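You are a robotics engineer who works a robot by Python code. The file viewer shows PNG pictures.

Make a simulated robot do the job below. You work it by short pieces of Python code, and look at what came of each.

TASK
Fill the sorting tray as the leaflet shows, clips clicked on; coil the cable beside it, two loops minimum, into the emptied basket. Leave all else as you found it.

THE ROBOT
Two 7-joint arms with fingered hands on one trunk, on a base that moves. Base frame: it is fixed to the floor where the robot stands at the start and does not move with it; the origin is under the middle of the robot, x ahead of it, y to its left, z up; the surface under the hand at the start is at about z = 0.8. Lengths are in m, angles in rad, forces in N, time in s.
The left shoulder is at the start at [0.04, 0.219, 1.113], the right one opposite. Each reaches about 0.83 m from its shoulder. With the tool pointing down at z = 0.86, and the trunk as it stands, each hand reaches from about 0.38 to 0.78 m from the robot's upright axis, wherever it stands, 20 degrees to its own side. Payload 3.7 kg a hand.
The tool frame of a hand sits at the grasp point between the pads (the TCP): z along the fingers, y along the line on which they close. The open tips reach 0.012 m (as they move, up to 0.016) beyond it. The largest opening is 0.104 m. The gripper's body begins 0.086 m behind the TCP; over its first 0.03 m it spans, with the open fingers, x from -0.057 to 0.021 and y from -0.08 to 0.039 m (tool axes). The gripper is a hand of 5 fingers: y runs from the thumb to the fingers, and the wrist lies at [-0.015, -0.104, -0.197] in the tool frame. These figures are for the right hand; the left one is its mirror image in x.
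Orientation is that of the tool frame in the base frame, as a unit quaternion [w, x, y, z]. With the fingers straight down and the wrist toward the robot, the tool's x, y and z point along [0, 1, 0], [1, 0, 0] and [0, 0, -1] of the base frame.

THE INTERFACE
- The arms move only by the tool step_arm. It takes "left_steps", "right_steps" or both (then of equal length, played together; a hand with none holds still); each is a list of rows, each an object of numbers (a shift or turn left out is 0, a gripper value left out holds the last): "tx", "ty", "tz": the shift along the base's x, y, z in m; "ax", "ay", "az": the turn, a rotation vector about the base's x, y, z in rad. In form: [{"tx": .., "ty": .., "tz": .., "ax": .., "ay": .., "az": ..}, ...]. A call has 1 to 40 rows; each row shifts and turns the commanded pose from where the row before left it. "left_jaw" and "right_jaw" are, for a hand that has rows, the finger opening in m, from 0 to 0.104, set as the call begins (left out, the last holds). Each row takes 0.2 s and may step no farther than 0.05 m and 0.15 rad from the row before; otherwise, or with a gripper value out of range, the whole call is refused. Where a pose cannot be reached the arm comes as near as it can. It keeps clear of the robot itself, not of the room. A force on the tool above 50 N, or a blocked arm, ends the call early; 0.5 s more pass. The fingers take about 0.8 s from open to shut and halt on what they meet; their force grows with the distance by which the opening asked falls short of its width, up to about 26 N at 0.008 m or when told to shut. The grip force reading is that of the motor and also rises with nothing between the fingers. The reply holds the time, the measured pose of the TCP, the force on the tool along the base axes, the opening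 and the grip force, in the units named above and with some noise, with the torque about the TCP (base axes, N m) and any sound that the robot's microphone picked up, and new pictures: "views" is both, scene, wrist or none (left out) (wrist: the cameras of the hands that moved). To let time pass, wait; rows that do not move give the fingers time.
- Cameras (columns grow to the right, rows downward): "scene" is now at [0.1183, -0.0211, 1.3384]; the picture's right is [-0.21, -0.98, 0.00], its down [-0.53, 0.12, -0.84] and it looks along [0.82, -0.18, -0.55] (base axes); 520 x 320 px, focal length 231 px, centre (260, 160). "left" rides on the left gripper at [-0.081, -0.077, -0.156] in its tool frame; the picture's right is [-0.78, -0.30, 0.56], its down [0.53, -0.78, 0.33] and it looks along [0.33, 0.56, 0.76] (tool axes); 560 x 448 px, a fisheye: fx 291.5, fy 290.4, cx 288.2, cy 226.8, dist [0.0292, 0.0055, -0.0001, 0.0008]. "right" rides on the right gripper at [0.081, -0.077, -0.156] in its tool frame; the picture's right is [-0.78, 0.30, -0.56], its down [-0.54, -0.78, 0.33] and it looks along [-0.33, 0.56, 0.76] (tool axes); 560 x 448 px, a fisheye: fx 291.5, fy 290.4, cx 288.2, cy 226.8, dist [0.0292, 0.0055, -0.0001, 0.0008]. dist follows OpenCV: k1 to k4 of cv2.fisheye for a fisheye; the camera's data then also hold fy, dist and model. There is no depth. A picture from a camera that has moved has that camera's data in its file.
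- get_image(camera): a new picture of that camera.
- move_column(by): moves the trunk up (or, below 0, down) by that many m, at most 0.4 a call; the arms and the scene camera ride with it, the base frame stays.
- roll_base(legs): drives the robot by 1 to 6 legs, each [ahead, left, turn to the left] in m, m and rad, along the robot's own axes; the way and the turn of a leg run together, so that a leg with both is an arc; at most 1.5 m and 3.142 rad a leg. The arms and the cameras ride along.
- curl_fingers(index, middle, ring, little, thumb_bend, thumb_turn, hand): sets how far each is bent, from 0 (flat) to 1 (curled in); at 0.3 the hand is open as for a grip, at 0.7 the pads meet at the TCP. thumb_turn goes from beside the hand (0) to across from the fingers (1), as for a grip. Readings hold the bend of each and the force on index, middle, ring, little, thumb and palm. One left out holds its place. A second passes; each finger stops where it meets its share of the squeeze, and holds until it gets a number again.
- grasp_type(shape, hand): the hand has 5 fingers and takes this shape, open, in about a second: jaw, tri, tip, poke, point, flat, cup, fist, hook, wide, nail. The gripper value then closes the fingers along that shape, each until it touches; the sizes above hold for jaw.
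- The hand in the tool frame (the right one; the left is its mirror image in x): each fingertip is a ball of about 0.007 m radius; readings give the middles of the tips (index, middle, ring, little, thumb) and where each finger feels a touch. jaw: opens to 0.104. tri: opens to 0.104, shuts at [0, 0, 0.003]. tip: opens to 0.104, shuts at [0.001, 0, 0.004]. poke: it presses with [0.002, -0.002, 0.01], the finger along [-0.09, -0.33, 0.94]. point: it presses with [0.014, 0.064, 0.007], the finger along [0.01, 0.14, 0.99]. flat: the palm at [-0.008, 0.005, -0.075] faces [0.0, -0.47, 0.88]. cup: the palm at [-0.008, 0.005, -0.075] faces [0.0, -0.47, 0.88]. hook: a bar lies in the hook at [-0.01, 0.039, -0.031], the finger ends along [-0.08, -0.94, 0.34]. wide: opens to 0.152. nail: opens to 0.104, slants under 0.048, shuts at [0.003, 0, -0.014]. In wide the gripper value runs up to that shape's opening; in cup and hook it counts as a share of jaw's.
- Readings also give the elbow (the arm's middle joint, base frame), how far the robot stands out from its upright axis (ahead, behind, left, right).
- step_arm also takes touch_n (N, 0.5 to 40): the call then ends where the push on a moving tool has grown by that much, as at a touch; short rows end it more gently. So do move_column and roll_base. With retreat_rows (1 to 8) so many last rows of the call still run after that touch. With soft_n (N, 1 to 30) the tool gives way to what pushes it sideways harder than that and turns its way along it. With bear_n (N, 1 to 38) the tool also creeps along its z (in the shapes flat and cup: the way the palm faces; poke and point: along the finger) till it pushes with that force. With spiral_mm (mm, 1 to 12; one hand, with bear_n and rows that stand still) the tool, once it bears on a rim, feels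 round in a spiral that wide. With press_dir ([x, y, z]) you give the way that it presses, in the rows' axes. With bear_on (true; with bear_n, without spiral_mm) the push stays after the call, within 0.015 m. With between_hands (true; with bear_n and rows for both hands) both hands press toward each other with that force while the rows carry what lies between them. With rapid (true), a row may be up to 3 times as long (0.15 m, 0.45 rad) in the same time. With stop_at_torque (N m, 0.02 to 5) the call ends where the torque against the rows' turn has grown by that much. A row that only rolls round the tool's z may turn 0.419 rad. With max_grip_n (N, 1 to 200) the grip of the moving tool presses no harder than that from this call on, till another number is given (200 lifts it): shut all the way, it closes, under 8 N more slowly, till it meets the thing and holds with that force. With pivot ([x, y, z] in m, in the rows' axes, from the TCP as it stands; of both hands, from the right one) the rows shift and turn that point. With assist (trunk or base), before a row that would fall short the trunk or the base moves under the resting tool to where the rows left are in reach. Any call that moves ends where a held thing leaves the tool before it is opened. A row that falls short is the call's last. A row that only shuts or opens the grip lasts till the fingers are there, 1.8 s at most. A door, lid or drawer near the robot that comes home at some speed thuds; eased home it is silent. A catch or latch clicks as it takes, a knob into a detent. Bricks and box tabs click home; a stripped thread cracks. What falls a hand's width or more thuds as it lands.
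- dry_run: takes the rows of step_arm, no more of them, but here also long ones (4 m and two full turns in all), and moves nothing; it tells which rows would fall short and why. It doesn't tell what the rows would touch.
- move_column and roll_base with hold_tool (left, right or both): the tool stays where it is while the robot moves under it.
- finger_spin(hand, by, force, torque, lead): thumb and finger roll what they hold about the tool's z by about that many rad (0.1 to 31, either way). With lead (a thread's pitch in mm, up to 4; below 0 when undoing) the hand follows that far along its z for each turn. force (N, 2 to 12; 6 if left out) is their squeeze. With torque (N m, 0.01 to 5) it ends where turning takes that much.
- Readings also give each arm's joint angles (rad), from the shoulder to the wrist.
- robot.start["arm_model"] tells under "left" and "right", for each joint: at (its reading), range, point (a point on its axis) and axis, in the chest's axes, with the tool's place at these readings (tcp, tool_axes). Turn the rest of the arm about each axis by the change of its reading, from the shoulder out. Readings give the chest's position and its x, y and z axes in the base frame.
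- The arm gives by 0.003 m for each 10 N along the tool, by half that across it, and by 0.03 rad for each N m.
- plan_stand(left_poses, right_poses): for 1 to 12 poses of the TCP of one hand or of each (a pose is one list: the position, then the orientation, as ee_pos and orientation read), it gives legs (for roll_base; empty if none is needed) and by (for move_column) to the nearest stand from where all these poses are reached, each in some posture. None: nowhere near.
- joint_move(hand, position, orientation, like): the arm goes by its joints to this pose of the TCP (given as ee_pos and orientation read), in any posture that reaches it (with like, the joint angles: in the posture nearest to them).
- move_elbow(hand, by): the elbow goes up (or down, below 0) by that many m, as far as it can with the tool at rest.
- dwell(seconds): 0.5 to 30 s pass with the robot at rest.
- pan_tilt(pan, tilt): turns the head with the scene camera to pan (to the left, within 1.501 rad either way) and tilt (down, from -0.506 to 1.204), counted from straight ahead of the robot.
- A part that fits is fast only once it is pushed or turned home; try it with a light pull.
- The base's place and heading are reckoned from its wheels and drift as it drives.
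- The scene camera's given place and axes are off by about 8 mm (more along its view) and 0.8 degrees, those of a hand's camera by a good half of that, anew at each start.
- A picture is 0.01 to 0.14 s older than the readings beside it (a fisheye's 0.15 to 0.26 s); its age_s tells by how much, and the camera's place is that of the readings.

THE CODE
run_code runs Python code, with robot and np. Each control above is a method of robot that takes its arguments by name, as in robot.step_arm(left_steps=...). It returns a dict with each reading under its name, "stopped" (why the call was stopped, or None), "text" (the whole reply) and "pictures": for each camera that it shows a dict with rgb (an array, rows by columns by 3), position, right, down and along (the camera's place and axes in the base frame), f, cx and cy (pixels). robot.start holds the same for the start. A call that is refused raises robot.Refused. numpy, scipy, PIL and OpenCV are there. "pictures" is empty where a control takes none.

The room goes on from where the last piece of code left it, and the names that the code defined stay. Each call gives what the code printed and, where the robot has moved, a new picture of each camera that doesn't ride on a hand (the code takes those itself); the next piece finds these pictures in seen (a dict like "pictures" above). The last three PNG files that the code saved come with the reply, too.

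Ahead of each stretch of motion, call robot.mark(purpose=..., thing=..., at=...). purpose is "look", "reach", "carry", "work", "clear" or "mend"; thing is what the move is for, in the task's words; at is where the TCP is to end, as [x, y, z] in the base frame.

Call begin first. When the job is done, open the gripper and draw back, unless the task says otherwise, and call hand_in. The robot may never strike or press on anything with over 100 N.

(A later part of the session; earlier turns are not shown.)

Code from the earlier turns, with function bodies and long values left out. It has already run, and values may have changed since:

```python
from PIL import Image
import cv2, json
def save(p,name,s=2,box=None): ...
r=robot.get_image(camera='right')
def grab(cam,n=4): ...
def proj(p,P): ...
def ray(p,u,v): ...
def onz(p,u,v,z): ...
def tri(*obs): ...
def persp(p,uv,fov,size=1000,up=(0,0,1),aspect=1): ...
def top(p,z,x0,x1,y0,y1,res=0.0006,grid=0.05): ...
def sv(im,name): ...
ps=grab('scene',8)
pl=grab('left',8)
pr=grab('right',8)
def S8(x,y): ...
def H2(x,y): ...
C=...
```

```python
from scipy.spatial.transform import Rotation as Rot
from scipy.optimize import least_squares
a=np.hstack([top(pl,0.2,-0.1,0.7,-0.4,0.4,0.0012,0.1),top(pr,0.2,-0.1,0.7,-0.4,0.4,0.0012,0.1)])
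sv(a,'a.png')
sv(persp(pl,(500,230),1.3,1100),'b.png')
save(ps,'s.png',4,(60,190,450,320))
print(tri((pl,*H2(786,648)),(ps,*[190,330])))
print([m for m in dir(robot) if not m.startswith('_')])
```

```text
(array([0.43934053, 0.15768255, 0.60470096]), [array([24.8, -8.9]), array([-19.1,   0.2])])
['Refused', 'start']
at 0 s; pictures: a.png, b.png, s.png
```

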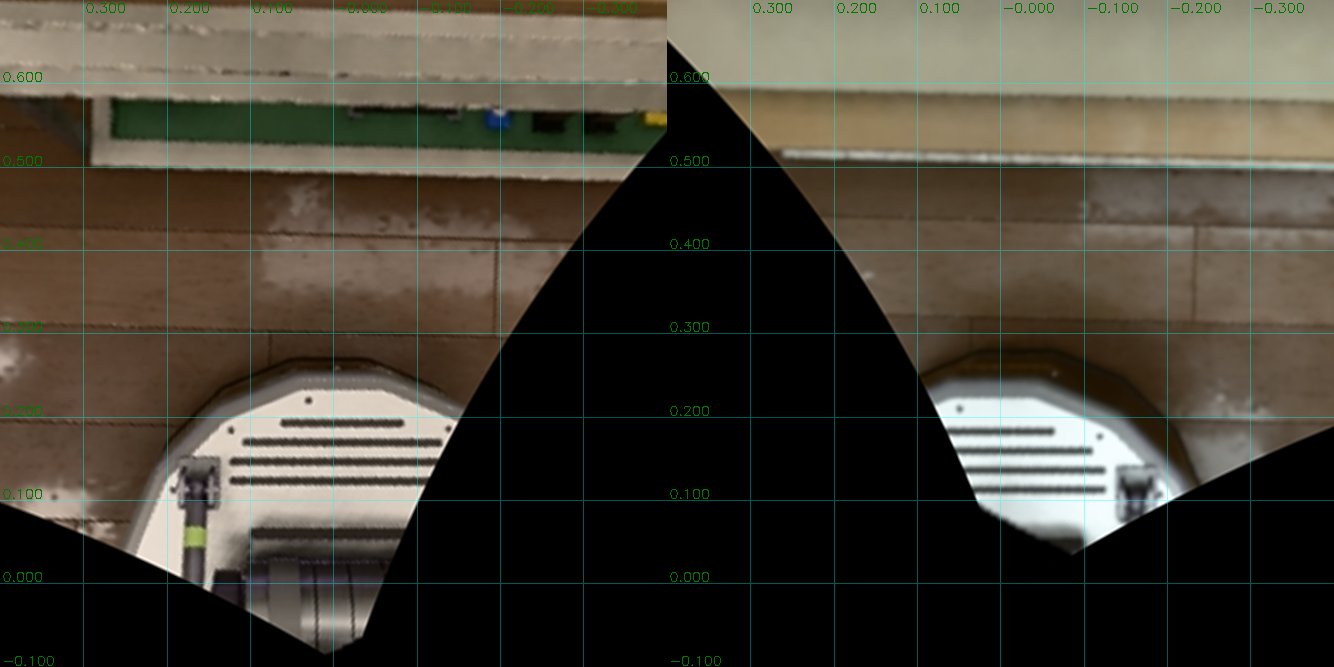

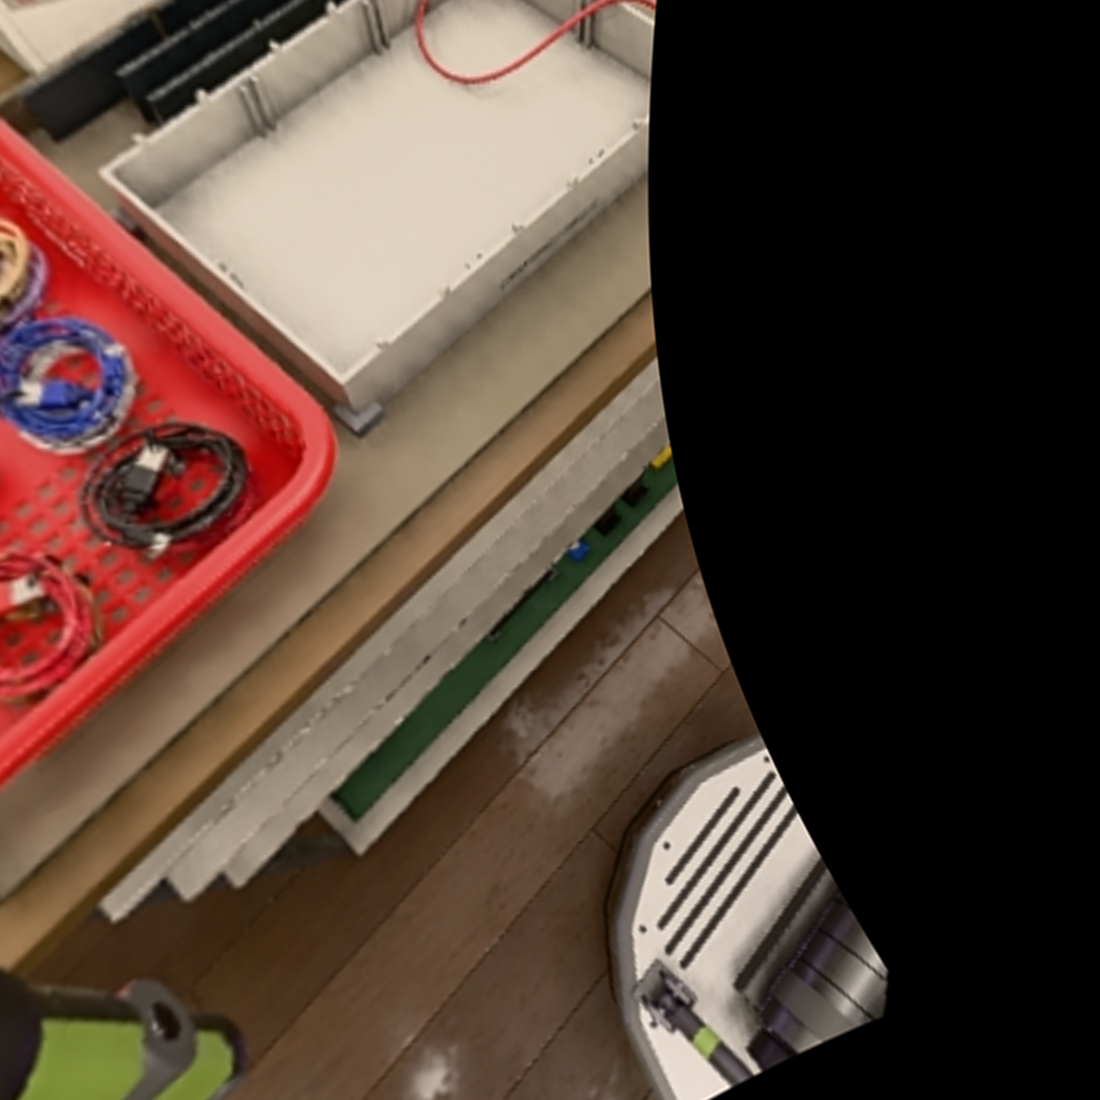

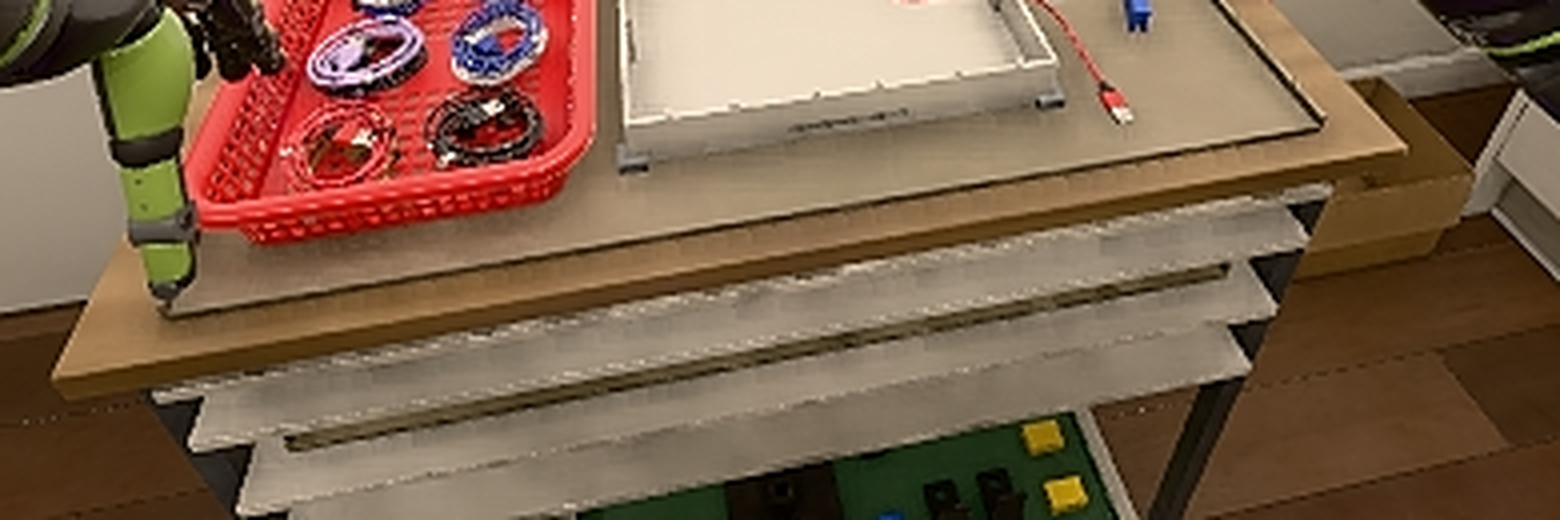

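```python
AM=robot.start['arm_model']
def fk(hand,q):
    m=AM[hand];R=np.eye(3);t=np.zeros(3);pts=[]
    for i in range(7):
        p=np.array(m['point'][i]);a=np.array(m['axis'][i]);a=a/np.linalg.norm(a)
        pts.append(R@p+t)
        Ri=Rot.from_rotvec(a*(q[i]-m['at'][i])).as_matrix()
        t=R@(p-Ri@p)+t;R=R@Ri
    return R@np.array(m['tcp'])+t,R@np.array(m['tool_axes']).T,np.array(pts)
R0=np.array([[0,1,0],[1,0,0],[0,0,-1.]])
def ori(yaw=0,pitch=0,roll=0):
    # yaw about z (deg); pitch>0: fingers point forward; roll>0: fingers point to the left
    return Rot.from_euler('z',yaw,degrees=True).as_matrix()@Rot.from_euler('y',-pitch,degrees=True).as_matrix()@Rot.from_euler('x',roll,degrees=True).as_matrix()@R0
def q2R(q): return Rot.from_quat([q[1],q[2],q[3],q[0]]).as_matrix()
def R2q(R):
    q=Rot.from_matrix(R).as_quat();return [q[3],q[0],q[1],q[2]]
def ik(hand,P,R,chest,q0=None):
    m=AM[hand];rg=np.array(m['range']);q0=np.array(m['at'] if q0 is None else q0)
    def f(q):
        p,Rq,_=fk(hand,q)
        return np.r_[(p+chest-P)*10,Rot.from_matrix(Rq@R.T).as_rotvec()*2,(q-q0)*0.003]
    s=least_squares(f,np.clip(q0,rg[:,0]+.03,rg[:,1]-.03),bounds=(rg[:,0]+.02,rg[:,1]-.02))
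    e=f(s.x);return s.x,np.linalg.norm(e[:3])/10,np.linalg.norm(e[3:6])/2
ch=np.array([0.1733,-0.05,1.1125])
T=[('right',(0.89,-0.155,0.835),ori(0,0)),('right',(0.89,-0.155,0.835),ori(0,10)),('right',(0.69,-0.1,0.835),ori(90,0)),('right',(0.69,-0.21,0.835),ori(90,0)),('right',(0.69,-0.21,0.835),ori(-90,0)),
('right',(0.89,-0.36,0.82),ori(-30,0)),('right',(0.8,-0.48,0.82),ori(70,0)),('right',(0.65,-0.44,0.82),ori(70,0)),('right',(0.58,-0.05,0.85),ori(0,0)),('right',(0.58,-0.26,0.85),ori(0,0)),('right',(0.795,-0.05,0.85),ori(0,0)),
('right',(0.56,-0.37,0.81),ori(90,0)),('right',(0.56,-0.37,0.81),ori(60,0)),('right',(0.6,-0.4,1.3),ori(90,0)),('right',(0.53,0.1,0.82),ori(90,0)),('right',(0.53,0.1,0.82),ori(20,0)),
('left',(0.74,-0.26,0.83),ori(-30,0)),('left',(0.74,-0.26,0.83),ori(0,0)),('left',(0.63,-0.26,0.83),ori(-30,0)),('left',(0.84,0.2,0.83),ori(0,0)),('left',(0.63,0.1,0.83),ori(0,0)),('left',(0.63,0.1,0.83),ori(-90,0))]
for h,P,R in T:
    q,e,er=ik(h,np.array(P),R,ch);print(h,P,np.round(q,2),round(e,4),round(er,3),'elbow',np.round(fk(h,q)[2][3]+ch,2))
```

```text
right (0.89, -0.155, 0.835) [ 1.25  0.1  -0.99  0.68 -2.5   1.06 -2.61] 0.0 0.0 elbow [ 0.52 -0.29  1.02]
right (0.89, -0.155, 0.835) [ 1.14  0.21 -1.02  0.96 -2.68  1.   -2.42] 0.0 0.0 elbow [ 0.5  -0.32  0.99]
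right (0.69, -0.1, 0.835) [ 1.9   0.33 -2.55  1.42 -2.84 -0.56 -1.9 ] 0.0104 0.189 elbow [ 0.5  -0.36  1.2 ]
right (0.69, -0.21, 0.835) [ 1.99  0.64 -2.55  1.88 -2.01  0.09 -2.98] 0.0354 0.427 elbow [ 0.46 -0.45  1.21]
right (0.69, -0.21, 0.835) [ 1.45  0.32 -1.66  1.37 -1.98  1.99 -0.56] 0.0 0.0 elbow [ 0.52 -0.35  1.08]
right (0.89, -0.36, 0.82) [ 1.23  0.35 -0.97  0.65 -2.6   1.12 -2.32] 0.0 0.0 elbow [ 0.5  -0.36  1.02]
right (0.8, -0.48, 0.82) [ 1.38  0.56 -2.55  0.05 -2.84 -1.41 -1.88] 0.0196 0.195 elbow [ 0.48 -0.43  1.04]
right (0.65, -0.44, 0.82) [ 1.97  1.22 -2.55  1.89 -2.24  0.27 -2.98] 0.0528 0.529 elbow [ 0.33 -0.56  1.14]
right (0.58, -0.05, 0.85) [ 0.91  0.26 -1.18  2.09 -2.77  1.93 -1.84] 0.0 0.0 elbow [ 0.46 -0.33  0.93]
right (0.58, -0.26, 0.85) [ 0.7   1.   -0.85  2.35 -2.5   1.53 -2.06] 0.0 0.0 elbow [ 0.34 -0.53  0.98]
right (0.795, -0.05, 0.85) [ 1.15  0.11 -1.08  1.21 -2.64  1.4  -2.23] 0.0 0.0 elbow [ 0.5  -0.29  0.99]
right (0.56, -0.37, 0.81) [ 1.92  1.19 -2.55  2.2  -2.4   0.45 -2.98] 0.0707 0.542 elbow [ 0.34 -0.56  1.14]
right (0.56, -0.37, 0.81) [ 2.04  1.33 -2.55  2.17 -2.09  0.5  -2.98] 0.0333 0.278 elbow [ 0.3  -0.57  1.14]
right (0.6, -0.4, 1.3) [ 1.68  0.85 -0.34  1.45 -1.1   1.99 -2.98] 0.1118 0.684 elbow [ 0.42 -0.5   1.16]
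right (0.53, 0.1, 0.82) [ 1.76  0.02 -2.1   1.72 -1.57  0.39 -2.98] 0.0026 0.032 elbow [ 0.52 -0.26  1.16]
right (0.53, 0.1, 0.82) [ 0.91 -0.07 -1.37  1.84 -2.82  1.74 -1.94] 0.0 0.0 elbow [ 0.46 -0.23  0.92]
left (0.74, -0.26, 0.83) [ 1.32 -0.32 -1.45  0.75  0.89 -0.99  0.66] 0.0 0.0 elbow [0.5  0.05 1.04]
left (0.74, -0.26, 0.83) [ 1.36 -0.38 -1.57  0.77  0.76 -1.21  1.29] 0.0099 0.05 elbow [0.49 0.03 1.05]
left (0.63, -0.26, 0.83) [ 1.29 -0.17 -1.53  1.34  0.72 -1.24  1.07] 0.0 0.0 elbow [0.51 0.1  1.03]
left (0.84, 0.2, 0.83) [ 1.26  0.62 -1.29  1.15  0.96 -1.    0.61] 0.0 0.0 elbow [0.47 0.34 1.04]
left (0.63, 0.1, 0.83) [ 1.14  0.83 -1.39  2.13  0.64 -1.42  1.31] 0.0 0.0 elbow [0.42 0.39 1.02]
left (0.63, 0.1, 0.83) [ 0.94  0.77 -0.94  1.65  1.63 -1.33 -0.88] 0.0 0.0 elbow [0.41 0.38 0.98]
at 0 s; pictures: none, as the robot has not moved
```

```python
QN=[1.2,0.78,-1.0,1.9,0.9,-1.5,0.3]
for h,P,R in T:
    if h!='right':continue
    q,e,er=ik(h,np.array(P),R,ch,QN);print(h,P,np.round(q,2),round(e,4),round(er,3),'elbow',np.round(fk(h,q)[2][3]+ch,2))
ch0=np.array(robot.start['chest position'])
for tgt in [(0.39,-0.32,0.97),(0.42,-0.32,1.0)]:
    q1,e,er=ik('right',np.array(tgt),ori(90),ch0,QN);print(np.round(q1,2),e,er)
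    q0=np.array(AM['right']['at'])
    for s in np.linspace(0,1,9): print(np.round(fk('right',q0+(q1-q0)*s)[0]+ch0,2),end=' ')
    print()
```

```text
right (0.89, -0.155, 0.835) [ 1.27  0.12 -1.06  0.68  0.7  -1.05  0.55] 0.0 0.0 elbow [ 0.52 -0.29  1.03]
right (0.89, -0.155, 0.835) [ 1.16  0.22 -1.05  0.96  0.49 -1.    0.74] 0.0 0.0 elbow [ 0.5  -0.32  1.  ]
right (0.69, -0.1, 0.835) [ 1.02  0.38 -0.88  1.33  1.44 -1.41 -0.86] 0.0 0.0 elbow [ 0.47 -0.37  0.97]
right (0.69, -0.21, 0.835) [ 0.96  0.58 -0.77  1.34  1.53 -1.5  -1.04] 0.0 0.0 elbow [ 0.44 -0.43  0.97]
right (0.69, -0.21, 0.835) [ 1.45  0.32 -1.66  1.37  1.16 -1.99  2.59] 0.0 0.0 elbow [ 0.52 -0.35  1.08]
right (0.89, -0.36, 0.82) [ 1.25  0.36 -1.05  0.65  0.6  -1.1   0.85] 0.0 0.0 elbow [ 0.5  -0.36  1.03]
right (0.8, -0.48, 0.82) [ 1.35  0.55 -0.88  0.13  1.62 -1.43 -1.73] 0.0197 0.11 elbow [ 0.49 -0.42  1.07]
right (0.65, -0.44, 0.82) [ 0.69  1.02 -0.51  1.31  1.7  -1.45 -1.19] 0.0 0.0 elbow [ 0.34 -0.53  0.99]
right (0.58, -0.05, 0.85) [ 0.89  0.25 -1.15  2.09  0.35 -1.94  1.27] 0.0 0.0 elbow [ 0.46 -0.33  0.92]
right (0.58, -0.26, 0.85) [ 0.77  1.03 -0.94  2.35  0.65 -1.5   1.12] 0.0 0.0 elbow [ 0.34 -0.53  0.99]
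right (0.795, -0.05, 0.85) [ 1.16  0.11 -1.1   1.21  0.52 -1.39  0.93] 0.0 0.0 elbow [ 0.51 -0.29  1.  ]
right (0.56, -0.37, 0.81) [ 0.58  1.19 -0.66  1.71  1.87 -1.35 -1.28] 0.0 0.0 elbow [ 0.29 -0.56  1.01]
right (0.56, -0.37, 0.81) [ 0.78  1.44 -1.07  1.92  1.84 -0.83 -0.79] 0.0 0.0 elbow [ 0.26 -0.58  1.08]
right (0.6, -0.4, 1.3) [ 2.62  0.67 -2.38  0.73  2.84 -1.99 -1.32] 0.0111 0.074 elbow [ 0.35 -0.45  1.33]
right (0.53, 0.1, 0.82) [ 0.99  0.1  -1.24  1.68  1.11 -1.22 -0.17] 0.0 0.0 elbow [ 0.48 -0.28  0.94]
right (0.53, 0.1, 0.82) [ 0.88 -0.08 -1.34  1.84  0.29 -1.76  1.16] 0.0 0.0 elbow [ 0.46 -0.22  0.92]
[ 0.84  1.15 -0.44  1.75  1.96 -1.74 -0.98] 7.123800868845315e-07 5.564094234763658e-06
[ 0.55 -0.25  1.  ] [ 0.53 -0.13  1.05] [ 0.5  -0.09  1.17] [ 0.52 -0.15  1.29] [ 0.59 -0.27  1.32] [ 0.64 -0.37  1.24] [ 0.63 -0.4   1.09] [ 0.54 -0.36  0.99] [ 0.39 -0.32  0.97] 
[ 1.    1.02 -0.45  1.61  1.89 -1.87 -0.95] 5.092283624543565e-07 4.4670585609611795e-06
[ 0.55 -0.25  1.  ] [ 0.53 -0.13  1.06] [ 0.51 -0.09  1.19] [ 0.54 -0.16  1.32] [ 0.6  -0.29  1.35] [ 0.66 -0.39  1.26] [ 0.65 -0.4   1.12] [ 0.56 -0.36  1.01] [ 0.42 -0.32  1.  ]
at 0 s; pictures: none, as the robot has not moved
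```

```python
QNL=[1.3,0.78,-1.1,1.9,0.9,-1.5,0.8]
for ch in [np.array([0.1783,-0.11,1.1125]),np.array([0.1783,-0.11,1.06])]:
  print(ch)
  for h,P,R in T+[('right',(0.87,-0.42,0.82),ori(0)),('right',(0.87,-0.42,0.82),ori(60)),('left',(0.86,-0.155,0.835),ori(0,10)),('left',(0.69,-0.1,0.835),ori(-90)),('left',(0.58,-0.05,0.85),ori(0))]:
    q,e,er=ik(h,np.array(P),R,ch,QN if h=='right' else QNL);print(h,P,np.round(q,2),round(e,4),round(er,3))
```

```text
[ 0.1783 -0.11    1.1125]
right (0.89, -0.155, 0.835) [ 1.3  -0.03 -1.1   0.57  0.67 -1.04  0.62] 0.0 0.0
right (0.89, -0.155, 0.835) [ 1.19  0.09 -1.1   0.88  0.44 -1.02  0.83] 0.0 0.0
right (0.69, -0.1, 0.835) [ 1.04  0.26 -0.94  1.3   1.38 -1.37 -0.77] 0.0 0.0
right (0.69, -0.21, 0.835) [ 0.98  0.49 -0.84  1.38  1.48 -1.45 -0.92] 0.0 0.0
right (0.69, -0.21, 0.835) [ 1.47  0.15 -1.7   1.26  1.23 -1.99  2.65] 0.0 0.0
right (0.89, -0.36, 0.82) [ 1.24  0.3  -1.06  0.73  0.54 -1.19  0.97] 0.0 0.0
right (0.8, -0.48, 0.82) [ 1.35  0.47 -0.84  0.13  1.57 -1.46 -1.66] 0.0058 0.033
right (0.65, -0.44, 0.82) [ 0.68  1.02 -0.59  1.5   1.68 -1.34 -1.02] 0.0 0.0
right (0.58, -0.05, 0.85) [ 0.92  0.07 -1.21  1.95  0.3  -1.97  1.32] 0.0 0.0
right (0.58, -0.26, 0.85) [ 0.78  0.78 -0.97  2.35  0.54 -1.71  1.17] 0.0 0.0
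right (0.795, -0.05, 0.85) [ 1.2  -0.05 -1.15  1.06  0.49 -1.37  0.98] 0.0 0.0
right (0.56, -0.37, 0.81) [ 0.62  1.13 -0.73  1.84  1.78 -1.29 -1.1 ] 0.0 0.0
right (0.56, -0.37, 0.81) [ 0.77  1.35 -1.05  2.05  1.6  -0.83 -0.5 ] 0.0 0.0
right (0.6, -0.4, 1.3) [ 2.56  0.62 -2.2   0.77  2.82 -1.99 -1.17] 0.0 0.0
right (0.53, 0.1, 0.82) [ 1.01 -0.08 -1.26  1.51  1.06 -1.2  -0.16] 0.0 0.0
right (0.53, 0.1, 0.82) [ 0.91 -0.26 -1.38  1.62  0.28 -1.71  1.19] 0.0 0.0
left (0.74, -0.26, 0.83) [ 1.22 -0.09 -1.31  1.09  0.75 -1.13  0.67] 0.0 0.0
left (0.74, -0.26, 0.83) [ 1.24 -0.23 -1.36  0.99  0.54 -1.38  1.21] 0.0 0.0
left (0.63, -0.26, 0.83) [ 1.14  0.01 -1.38  1.58  0.61 -1.37  0.98] 0.0 0.0
left (0.84, 0.2, 0.83) [ 1.16  0.69 -1.09  1.13  0.96 -1.02  0.42] 0.0 0.0
left (0.63, 0.1, 0.83) [ 0.97  1.   -1.18  2.17  0.66 -1.35  1.14] 0.0 0.0
left (0.63, 0.1, 0.83) [ 0.84  0.86 -0.79  1.63  1.67 -1.42 -1.01] 0.0 0.0
right (0.87, -0.42, 0.82) [ 1.14  0.55 -0.94  0.89  0.89 -1.    0.25] 0.0 0.0
right (0.87, -0.42, 0.82) [ 1.38  0.35 -1.14  0.13  1.83 -1.2  -1.43] 0.0178 0.096
left (0.86, -0.155, 0.835) [ 1.26 -0.06 -1.32  0.83  0.48 -1.06  1.05] 0.0 0.0
left (0.69, -0.1, 0.835) [ 1.06  0.33 -0.98  1.32  1.45 -1.34 -0.79] 0.0 0.0
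left (0.58, -0.05, 0.85) [ 1.03  0.51 -1.28  2.23  0.53 -1.81  1.42] 0.0 0.0
[ 0.1783 -0.11    1.06  ]
right (0.89, -0.155, 0.835) [ 1.37 -0.   -1.08  0.64  0.7  -1.15  0.62] 0.0 0.0
right (0.89, -0.155, 0.835) [ 1.26  0.11 -1.08  0.94  0.49 -1.12  0.8 ] 0.0 0.0
right (0.69, -0.1, 0.835) [ 1.12  0.26 -0.9   1.33  1.41 -1.45 -0.7 ] 0.0 0.0
right (0.69, -0.21, 0.835) [ 1.06  0.49 -0.81  1.42  1.52 -1.53 -0.84] 0.0 0.0
right (0.69, -0.21, 0.835) [ 1.64  0.15 -1.77  1.29  1.4  -1.99  2.66] 0.0 0.0
right (0.89, -0.36, 0.82) [ 1.31  0.32 -1.05  0.8   0.57 -1.3   0.94] 0.0 0.0
right (0.8, -0.48, 0.82) [ 1.44  0.47 -0.76  0.13  1.45 -1.55 -1.61] 0.0032 0.018
right (0.65, -0.44, 0.82) [ 0.78  1.04 -0.57  1.54  1.71 -1.44 -0.94] 0.0 0.0
right (0.58, -0.05, 0.85) [ 1.18  0.09 -1.28  1.97  0.59 -1.99  1.49] 0.0 0.0
right (0.58, -0.26, 0.85) [ 0.93  0.76 -0.92  2.38  0.7  -1.83  1.19] 0.0 0.0
right (0.795, -0.05, 0.85) [ 1.29 -0.05 -1.12  1.09  0.56 -1.46  0.96] 0.0 0.0
right (0.56, -0.37, 0.81) [ 0.7   1.15 -0.67  1.89  1.83 -1.39 -1.01] 0.0 0.0
right (0.56, -0.37, 0.81) [ 0.87  1.38 -0.99  2.1   1.68 -0.94 -0.46] 0.0 0.0
right (0.6, -0.4, 1.3) [ 2.62  0.57 -2.22  0.68  2.84 -1.99 -1.14] 0.0152 0.098
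right (0.53, 0.1, 0.82) [ 1.09 -0.1  -1.21  1.55  1.12 -1.29 -0.1 ] 0.0 0.0
right (0.53, 0.1, 0.82) [ 1.02 -0.29 -1.32  1.66  0.38 -1.81  1.21] 0.0 0.0
left (0.74, -0.26, 0.83) [ 1.31 -0.09 -1.27  1.13  0.81 -1.22  0.66] 0.0 0.0
left (0.74, -0.26, 0.83) [ 1.33 -0.22 -1.31  1.03  0.61 -1.47  1.19] 0.0 0.0
left (0.63, -0.26, 0.83) [ 1.24  0.   -1.33  1.62  0.7  -1.45  0.98] 0.0 0.0
left (0.84, 0.2, 0.83) [ 1.24  0.71 -1.07  1.17  0.98 -1.13  0.41] 0.0 0.0
left (0.63, 0.1, 0.83) [ 1.08  1.01 -1.12  2.21  0.8  -1.45  1.11] 0.0 0.0
left (0.63, 0.1, 0.83) [ 0.92  0.86 -0.74  1.66  1.71 -1.52 -0.93] 0.0 0.0
right (0.87, -0.42, 0.82) [ 1.22  0.57 -0.92  0.95  0.9  -1.11  0.26] 0.0 0.0
right (0.87, -0.42, 0.82) [ 1.46  0.35 -0.99  0.13  1.65 -1.29 -1.37] 0.0149 0.082
left (0.86, -0.155, 0.835) [ 1.34 -0.04 -1.29  0.9   0.54 -1.16  1.01] 0.0 0.0
left (0.69, -0.1, 0.835) [ 1.14  0.32 -0.95  1.35  1.48 -1.42 -0.72] 0.0 0.0
left (0.58, -0.05, 0.85) [ 1.16  0.49 -1.21  2.26  0.69 -1.9   1.43] 0.0 0.0
at 0 s; pictures: none, as the robot has not moved
```

```python
ST=dict(robot.start)
def upd(r):
    for k,v in r.items():
        if k!='pictures': ST[k]=v
    return r
def pos(h): return np.array(ST[h+'_ee_pos'],float)
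def rot(h): return q2R(ST[h+'_orientation'])
def eul(R):
    e=Rot.from_matrix(R@R0.T).as_euler('ZYX',degrees=True);return np.round([e[0],-e[1],e[2]],1)
def rep(h,r=None):
    s=''
    if r is not None:
        if r.get('stopped'): s+=' STOP:'+str(r['stopped'])
        ex=[l for l in r['text'].split('\n') if not l.startswith(('left_','right_','clock','trunk travel','robot x','stands out','chest ','head pan'))]
        if ex: s+=' | '+' | '.join(ex)
    print(h[0],np.round(pos(h),4),eul(rot(h)),'F',ST[h+'_force'],'M',ST[h+'_moment'],'gap',ST[h+'_finger_gap'],'gf',ST[h+'_grasp_force'],'ff',ST[h+'_finger forces'],s)
robot.mark(purpose='reach',thing='cable (its plug)',at=[0.56,-0.37,0.98])
tgt=np.array([0.385,-0.24,0.98])
q1,e,er=ik('right',tgt,ori(90),ch0,QN);print(q1,e)
try:
    r=upd(robot.joint_move(hand='right',position=list(tgt),orientation=R2q(ori(90)),like=list(q1)));print(r['text'])
except robot.Refused as ex: print('refused',ex)
```

```text
[ 0.93405398  1.01775106 -0.50992549  1.91046365  1.89697823 -1.68152892
 -0.7294408 ] 5.516717904294885e-07
clock: 6.7
left_ee_pos: [0.4374, 0.1717, 1.023]
left_orientation: [-0.002, 0.708, 0.706, -0.001]
left_force: [-0.3, -0.1, -0.2]
left_moment: [-0.01, 0.0, -0.03]
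left_finger_gap: 0.1035
left_grasp_force: 0.0
left_shape: jaw
left_bend: [0.3, 0.3, 0.3, 0.3, 0.3, 0.97]
left_finger forces: [0.0, 0.0, 0.0, 0.1, 0.1, 0.0]
left_fingertips: [[-0.0061, 0.0587, 0.0029], [0.0113, 0.0589, 0.0034], [0.0278, 0.0598, 0.0001], [0.0438, 0.0576, -0.0183], [0.0001, -0.0597, 0.002]]
left_joint angles: [1.536, 0.866, -1.108, 2.197, 1.178, -1.745, 1.196]
left_elbow: [0.2615, 0.4494, 1.1128]
right_ee_pos: [0.3853, -0.2414, 0.9802]
right_orientation: [-0.002, 0.0, 1.0, -0.001]
right_force: [-0.8, -0.4, 0.4]
right_moment: [0.01, 0.02, 0.01]
right_finger_gap: 0.1039
right_grasp_force: 0.0
right_shape: jaw
right_bend: [0.3, 0.3, 0.3, 0.3, 0.3, 0.97]
right_finger forces: [0.0, 0.1, 0.0, 0.1, 0.0, 0.0]
right_fingertips: [[0.0046, 0.0576, 0.0038], [-0.0109, 0.0588, 0.0035], [-0.0281, 0.0587, 0.0004], [-0.0427, 0.057, -0.0188], [-0.0007, -0.0597, 0.0016]]
right_joint angles: [0.949, 1.018, -0.517, 1.908, 1.902, -1.686, -0.723]
right_elbow: [0.1928, -0.4826, 1.0247]
trunk travel left (down, up): [-0.35, 0.121]
robot x, y, heading: [-0.0001, -0.0018, 0.006]
stands out: [0.514, 0.375, 0.521, 0.563]
chest position: [0.0018, -0.0012, 1.1109]
chest axes: [[1.0, 0.0, -0.0015], [0.0, 1.0, 0.0004], [0.0015, -0.0004, 1.0]]
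head pan, tilt: [-0.215, 0.574]
at 7 s; pictures: scene
```

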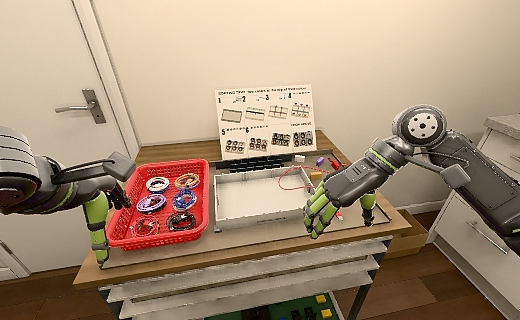

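```python
ps1=grab('scene',4);pr1=grab('right',4)
save(ps1,'a.png',8,(200,80,400,240))
r=upd(robot.roll_base(legs=[[0.175,-0.13,0.0]]));print(r['text'])
r=upd(robot.pan_tilt(pan=0.0,tilt=0.86))
ps2=grab('scene',4);pr2=grab('right',4);pl2=grab('left',4)
save(ps2,'s.png',3);save(pr2,'r.png',2.5)
print(ps2['position'])
```

```text
clock: 9.0
left_ee_pos: [0.6216, 0.0372, 1.0235]
left_orientation: [-0.001, 0.709, 0.705, -0.001]
left_force: [0.6, 0.1, -0.4]
left_moment: [0.01, 0.01, 0.0]
left_finger_gap: 0.1035
left_grasp_force: 0.1
left_shape: jaw
left_bend: [0.3, 0.3, 0.3, 0.3, 0.3, 0.97]
left_finger forces: [0.0, 0.0, 0.0, 0.0, 0.0, 0.0]
left_fingertips: [[-0.0061, 0.0587, 0.0029], [0.0113, 0.0589, 0.0034], [0.0278, 0.0598, 0.0001], [0.0438, 0.0576, -0.0183], [0.0001, -0.0597, 0.002]]
left_joint angles: [1.536, 0.866, -1.108, 2.197, 1.178, -1.745, 1.196]
left_elbow: [0.4429, 0.3185, 1.1154]
right_ee_pos: [0.5647, -0.3724, 0.9794]
right_orientation: [-0.002, 0.003, 1.0, -0.001]
right_force: [0.0, -1.1, -0.1]
right_moment: [0.01, -0.01, 0.01]
right_finger_gap: 0.1039
right_grasp_force: 0.0
right_shape: jaw
right_bend: [0.3, 0.3, 0.3, 0.3, 0.3, 0.97]
right_finger forces: [0.0, 0.0, 0.0, 0.0, 0.0, 0.0]
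right_fingertips: [[0.0046, 0.0576, 0.0038], [-0.0109, 0.0588, 0.0035], [-0.0281, 0.0587, 0.0004], [-0.0427, 0.057, -0.0188], [-0.0007, -0.0597, 0.0016]]
right_joint angles: [0.949, 1.018, -0.517, 1.909, 1.902, -1.686, -0.723]
right_elbow: [0.3716, -0.6148, 1.0248]
trunk travel left (down, up): [-0.349, 0.123]
robot x, y, heading: [0.1829, -0.1293, -0.004]
stands out: [0.514, 0.374, 0.521, 0.563]
chest position: [0.1837, -0.1314, 1.1108]
chest axes: [[1.0, -0.0073, -0.0016], [0.0073, 1.0, 0.0005], [0.0016, -0.0005, 1.0]]
head pan, tilt: [-0.215, 0.574]
[ 0.288  -0.1314  1.3107]
at 10 s; pictures: scene, a.png, s.png, r.png
```

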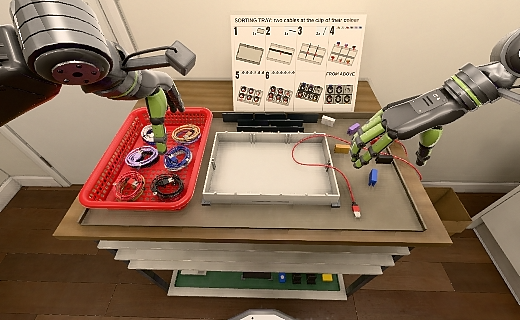

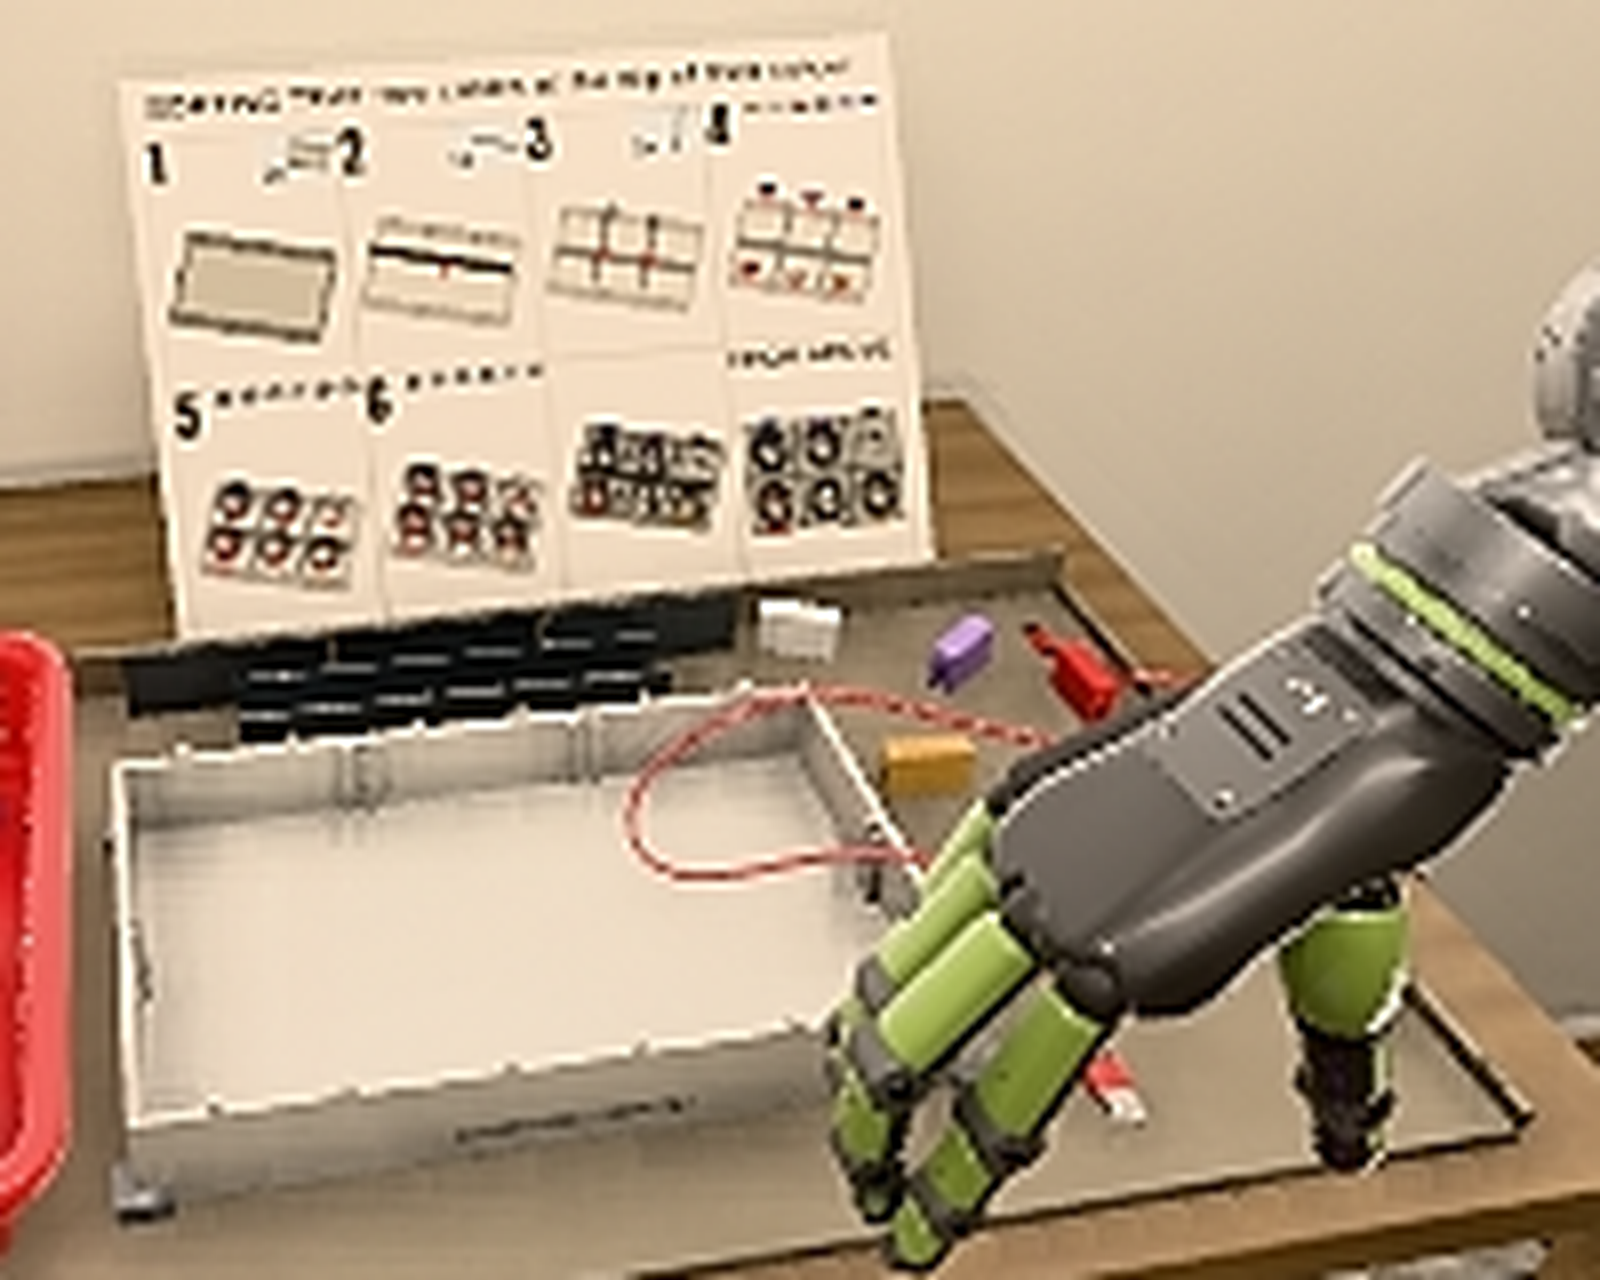

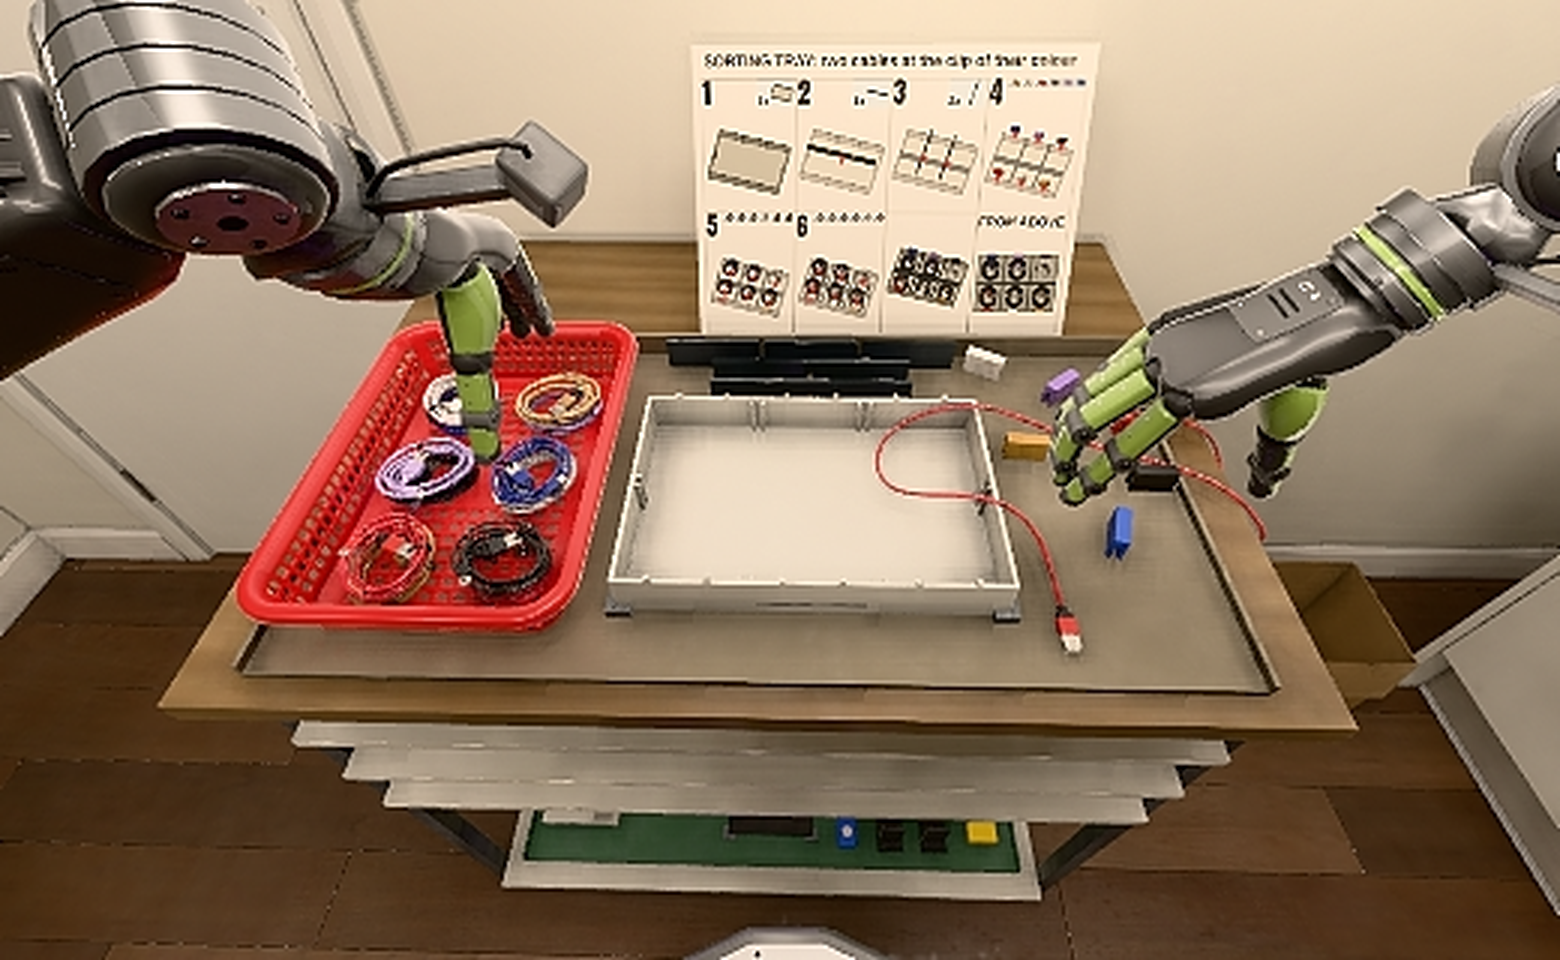

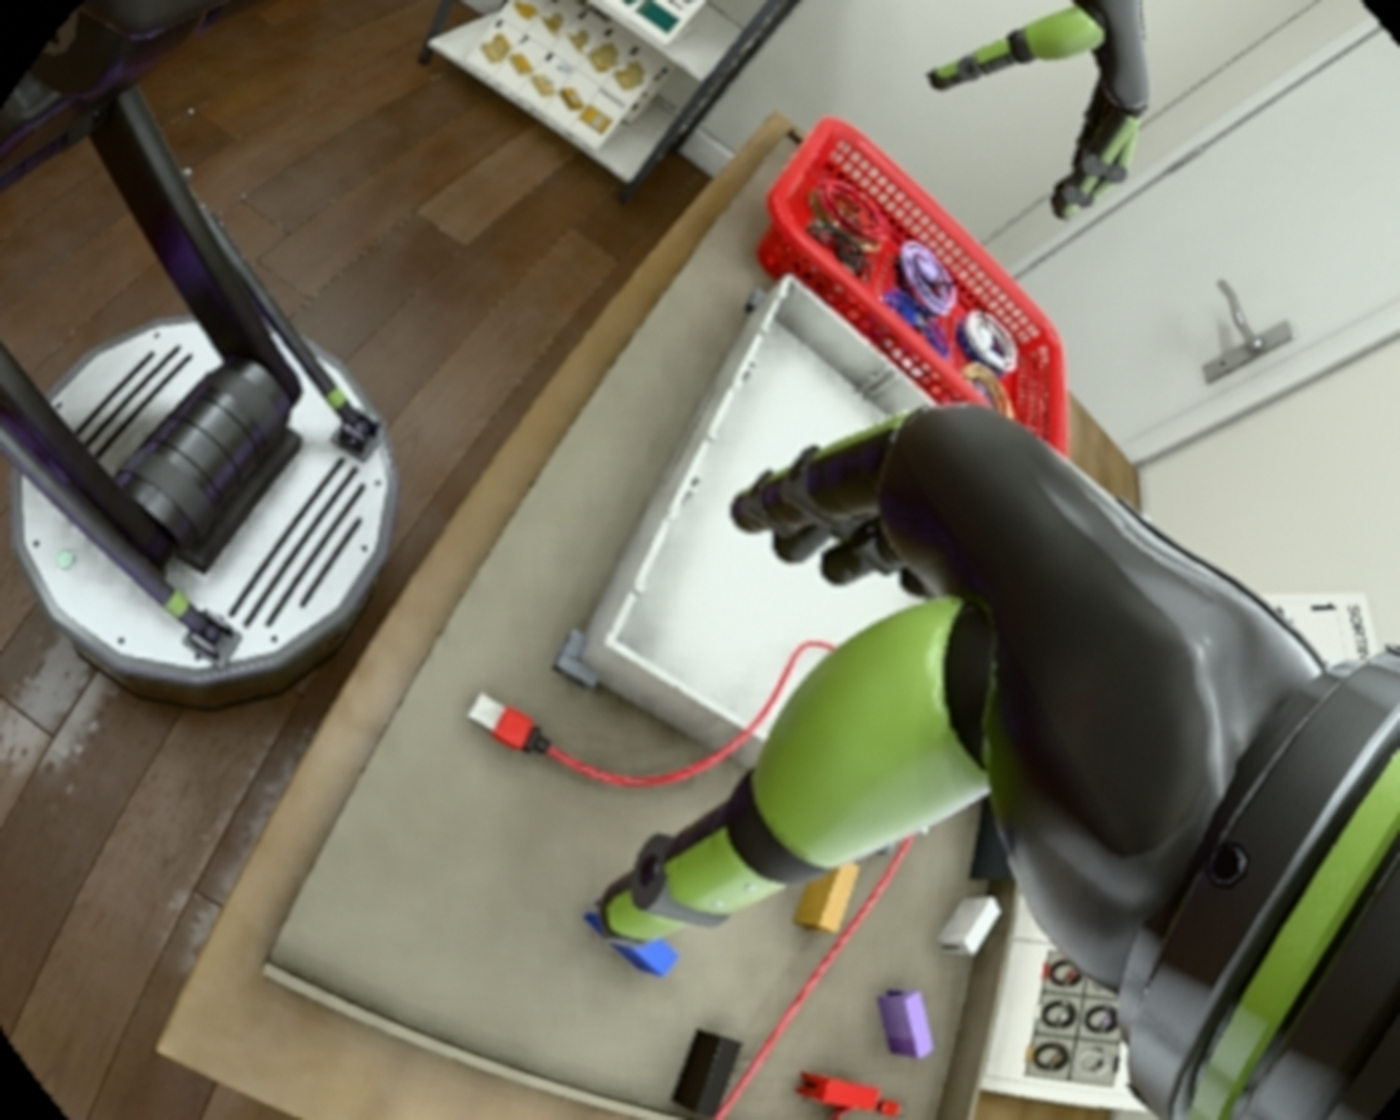

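```python
def px(x,y,s,o=(0,0)): return (o[0]+x/s-0.5,o[1]+y/s-0.5)
print(tri((pr2,*px(514,728,2.5)),(ps2,*px(1068,627,3))))
print(tri((pr2,*px(610,641,2.5)),(ps2,*px(1018,588,3))))
print(tri((pr2,*px(790,280,2.5)),(ps2,*px(611,580,3))))
sv(np.hstack([top(pr2,0.808,0.48,0.95,-0.6,-0.2,0.0005),top(ps2,0.808,0.48,0.95,-0.6,-0.2,0.0005)]),'a.png')
save(pl2,'l.png',2.5)
save(pr2,'b.png',7,(150,240,420,448))
```

```text
(array([ 0.55463552, -0.35904299,  0.82069596]), [array([0.7, 0. ]), array([0.2, 0.3])])
(array([ 0.56890241, -0.31346393,  0.85613435]), [array([0.5, 0. ]), array([0.1, 0.2])])
(array([ 0.5785836 , -0.00150179,  0.85537601]), [array([ 0.2, -0. ]), array([0. , 0.2])])
at 10 s; pictures: a.png, l.png, b.png
```

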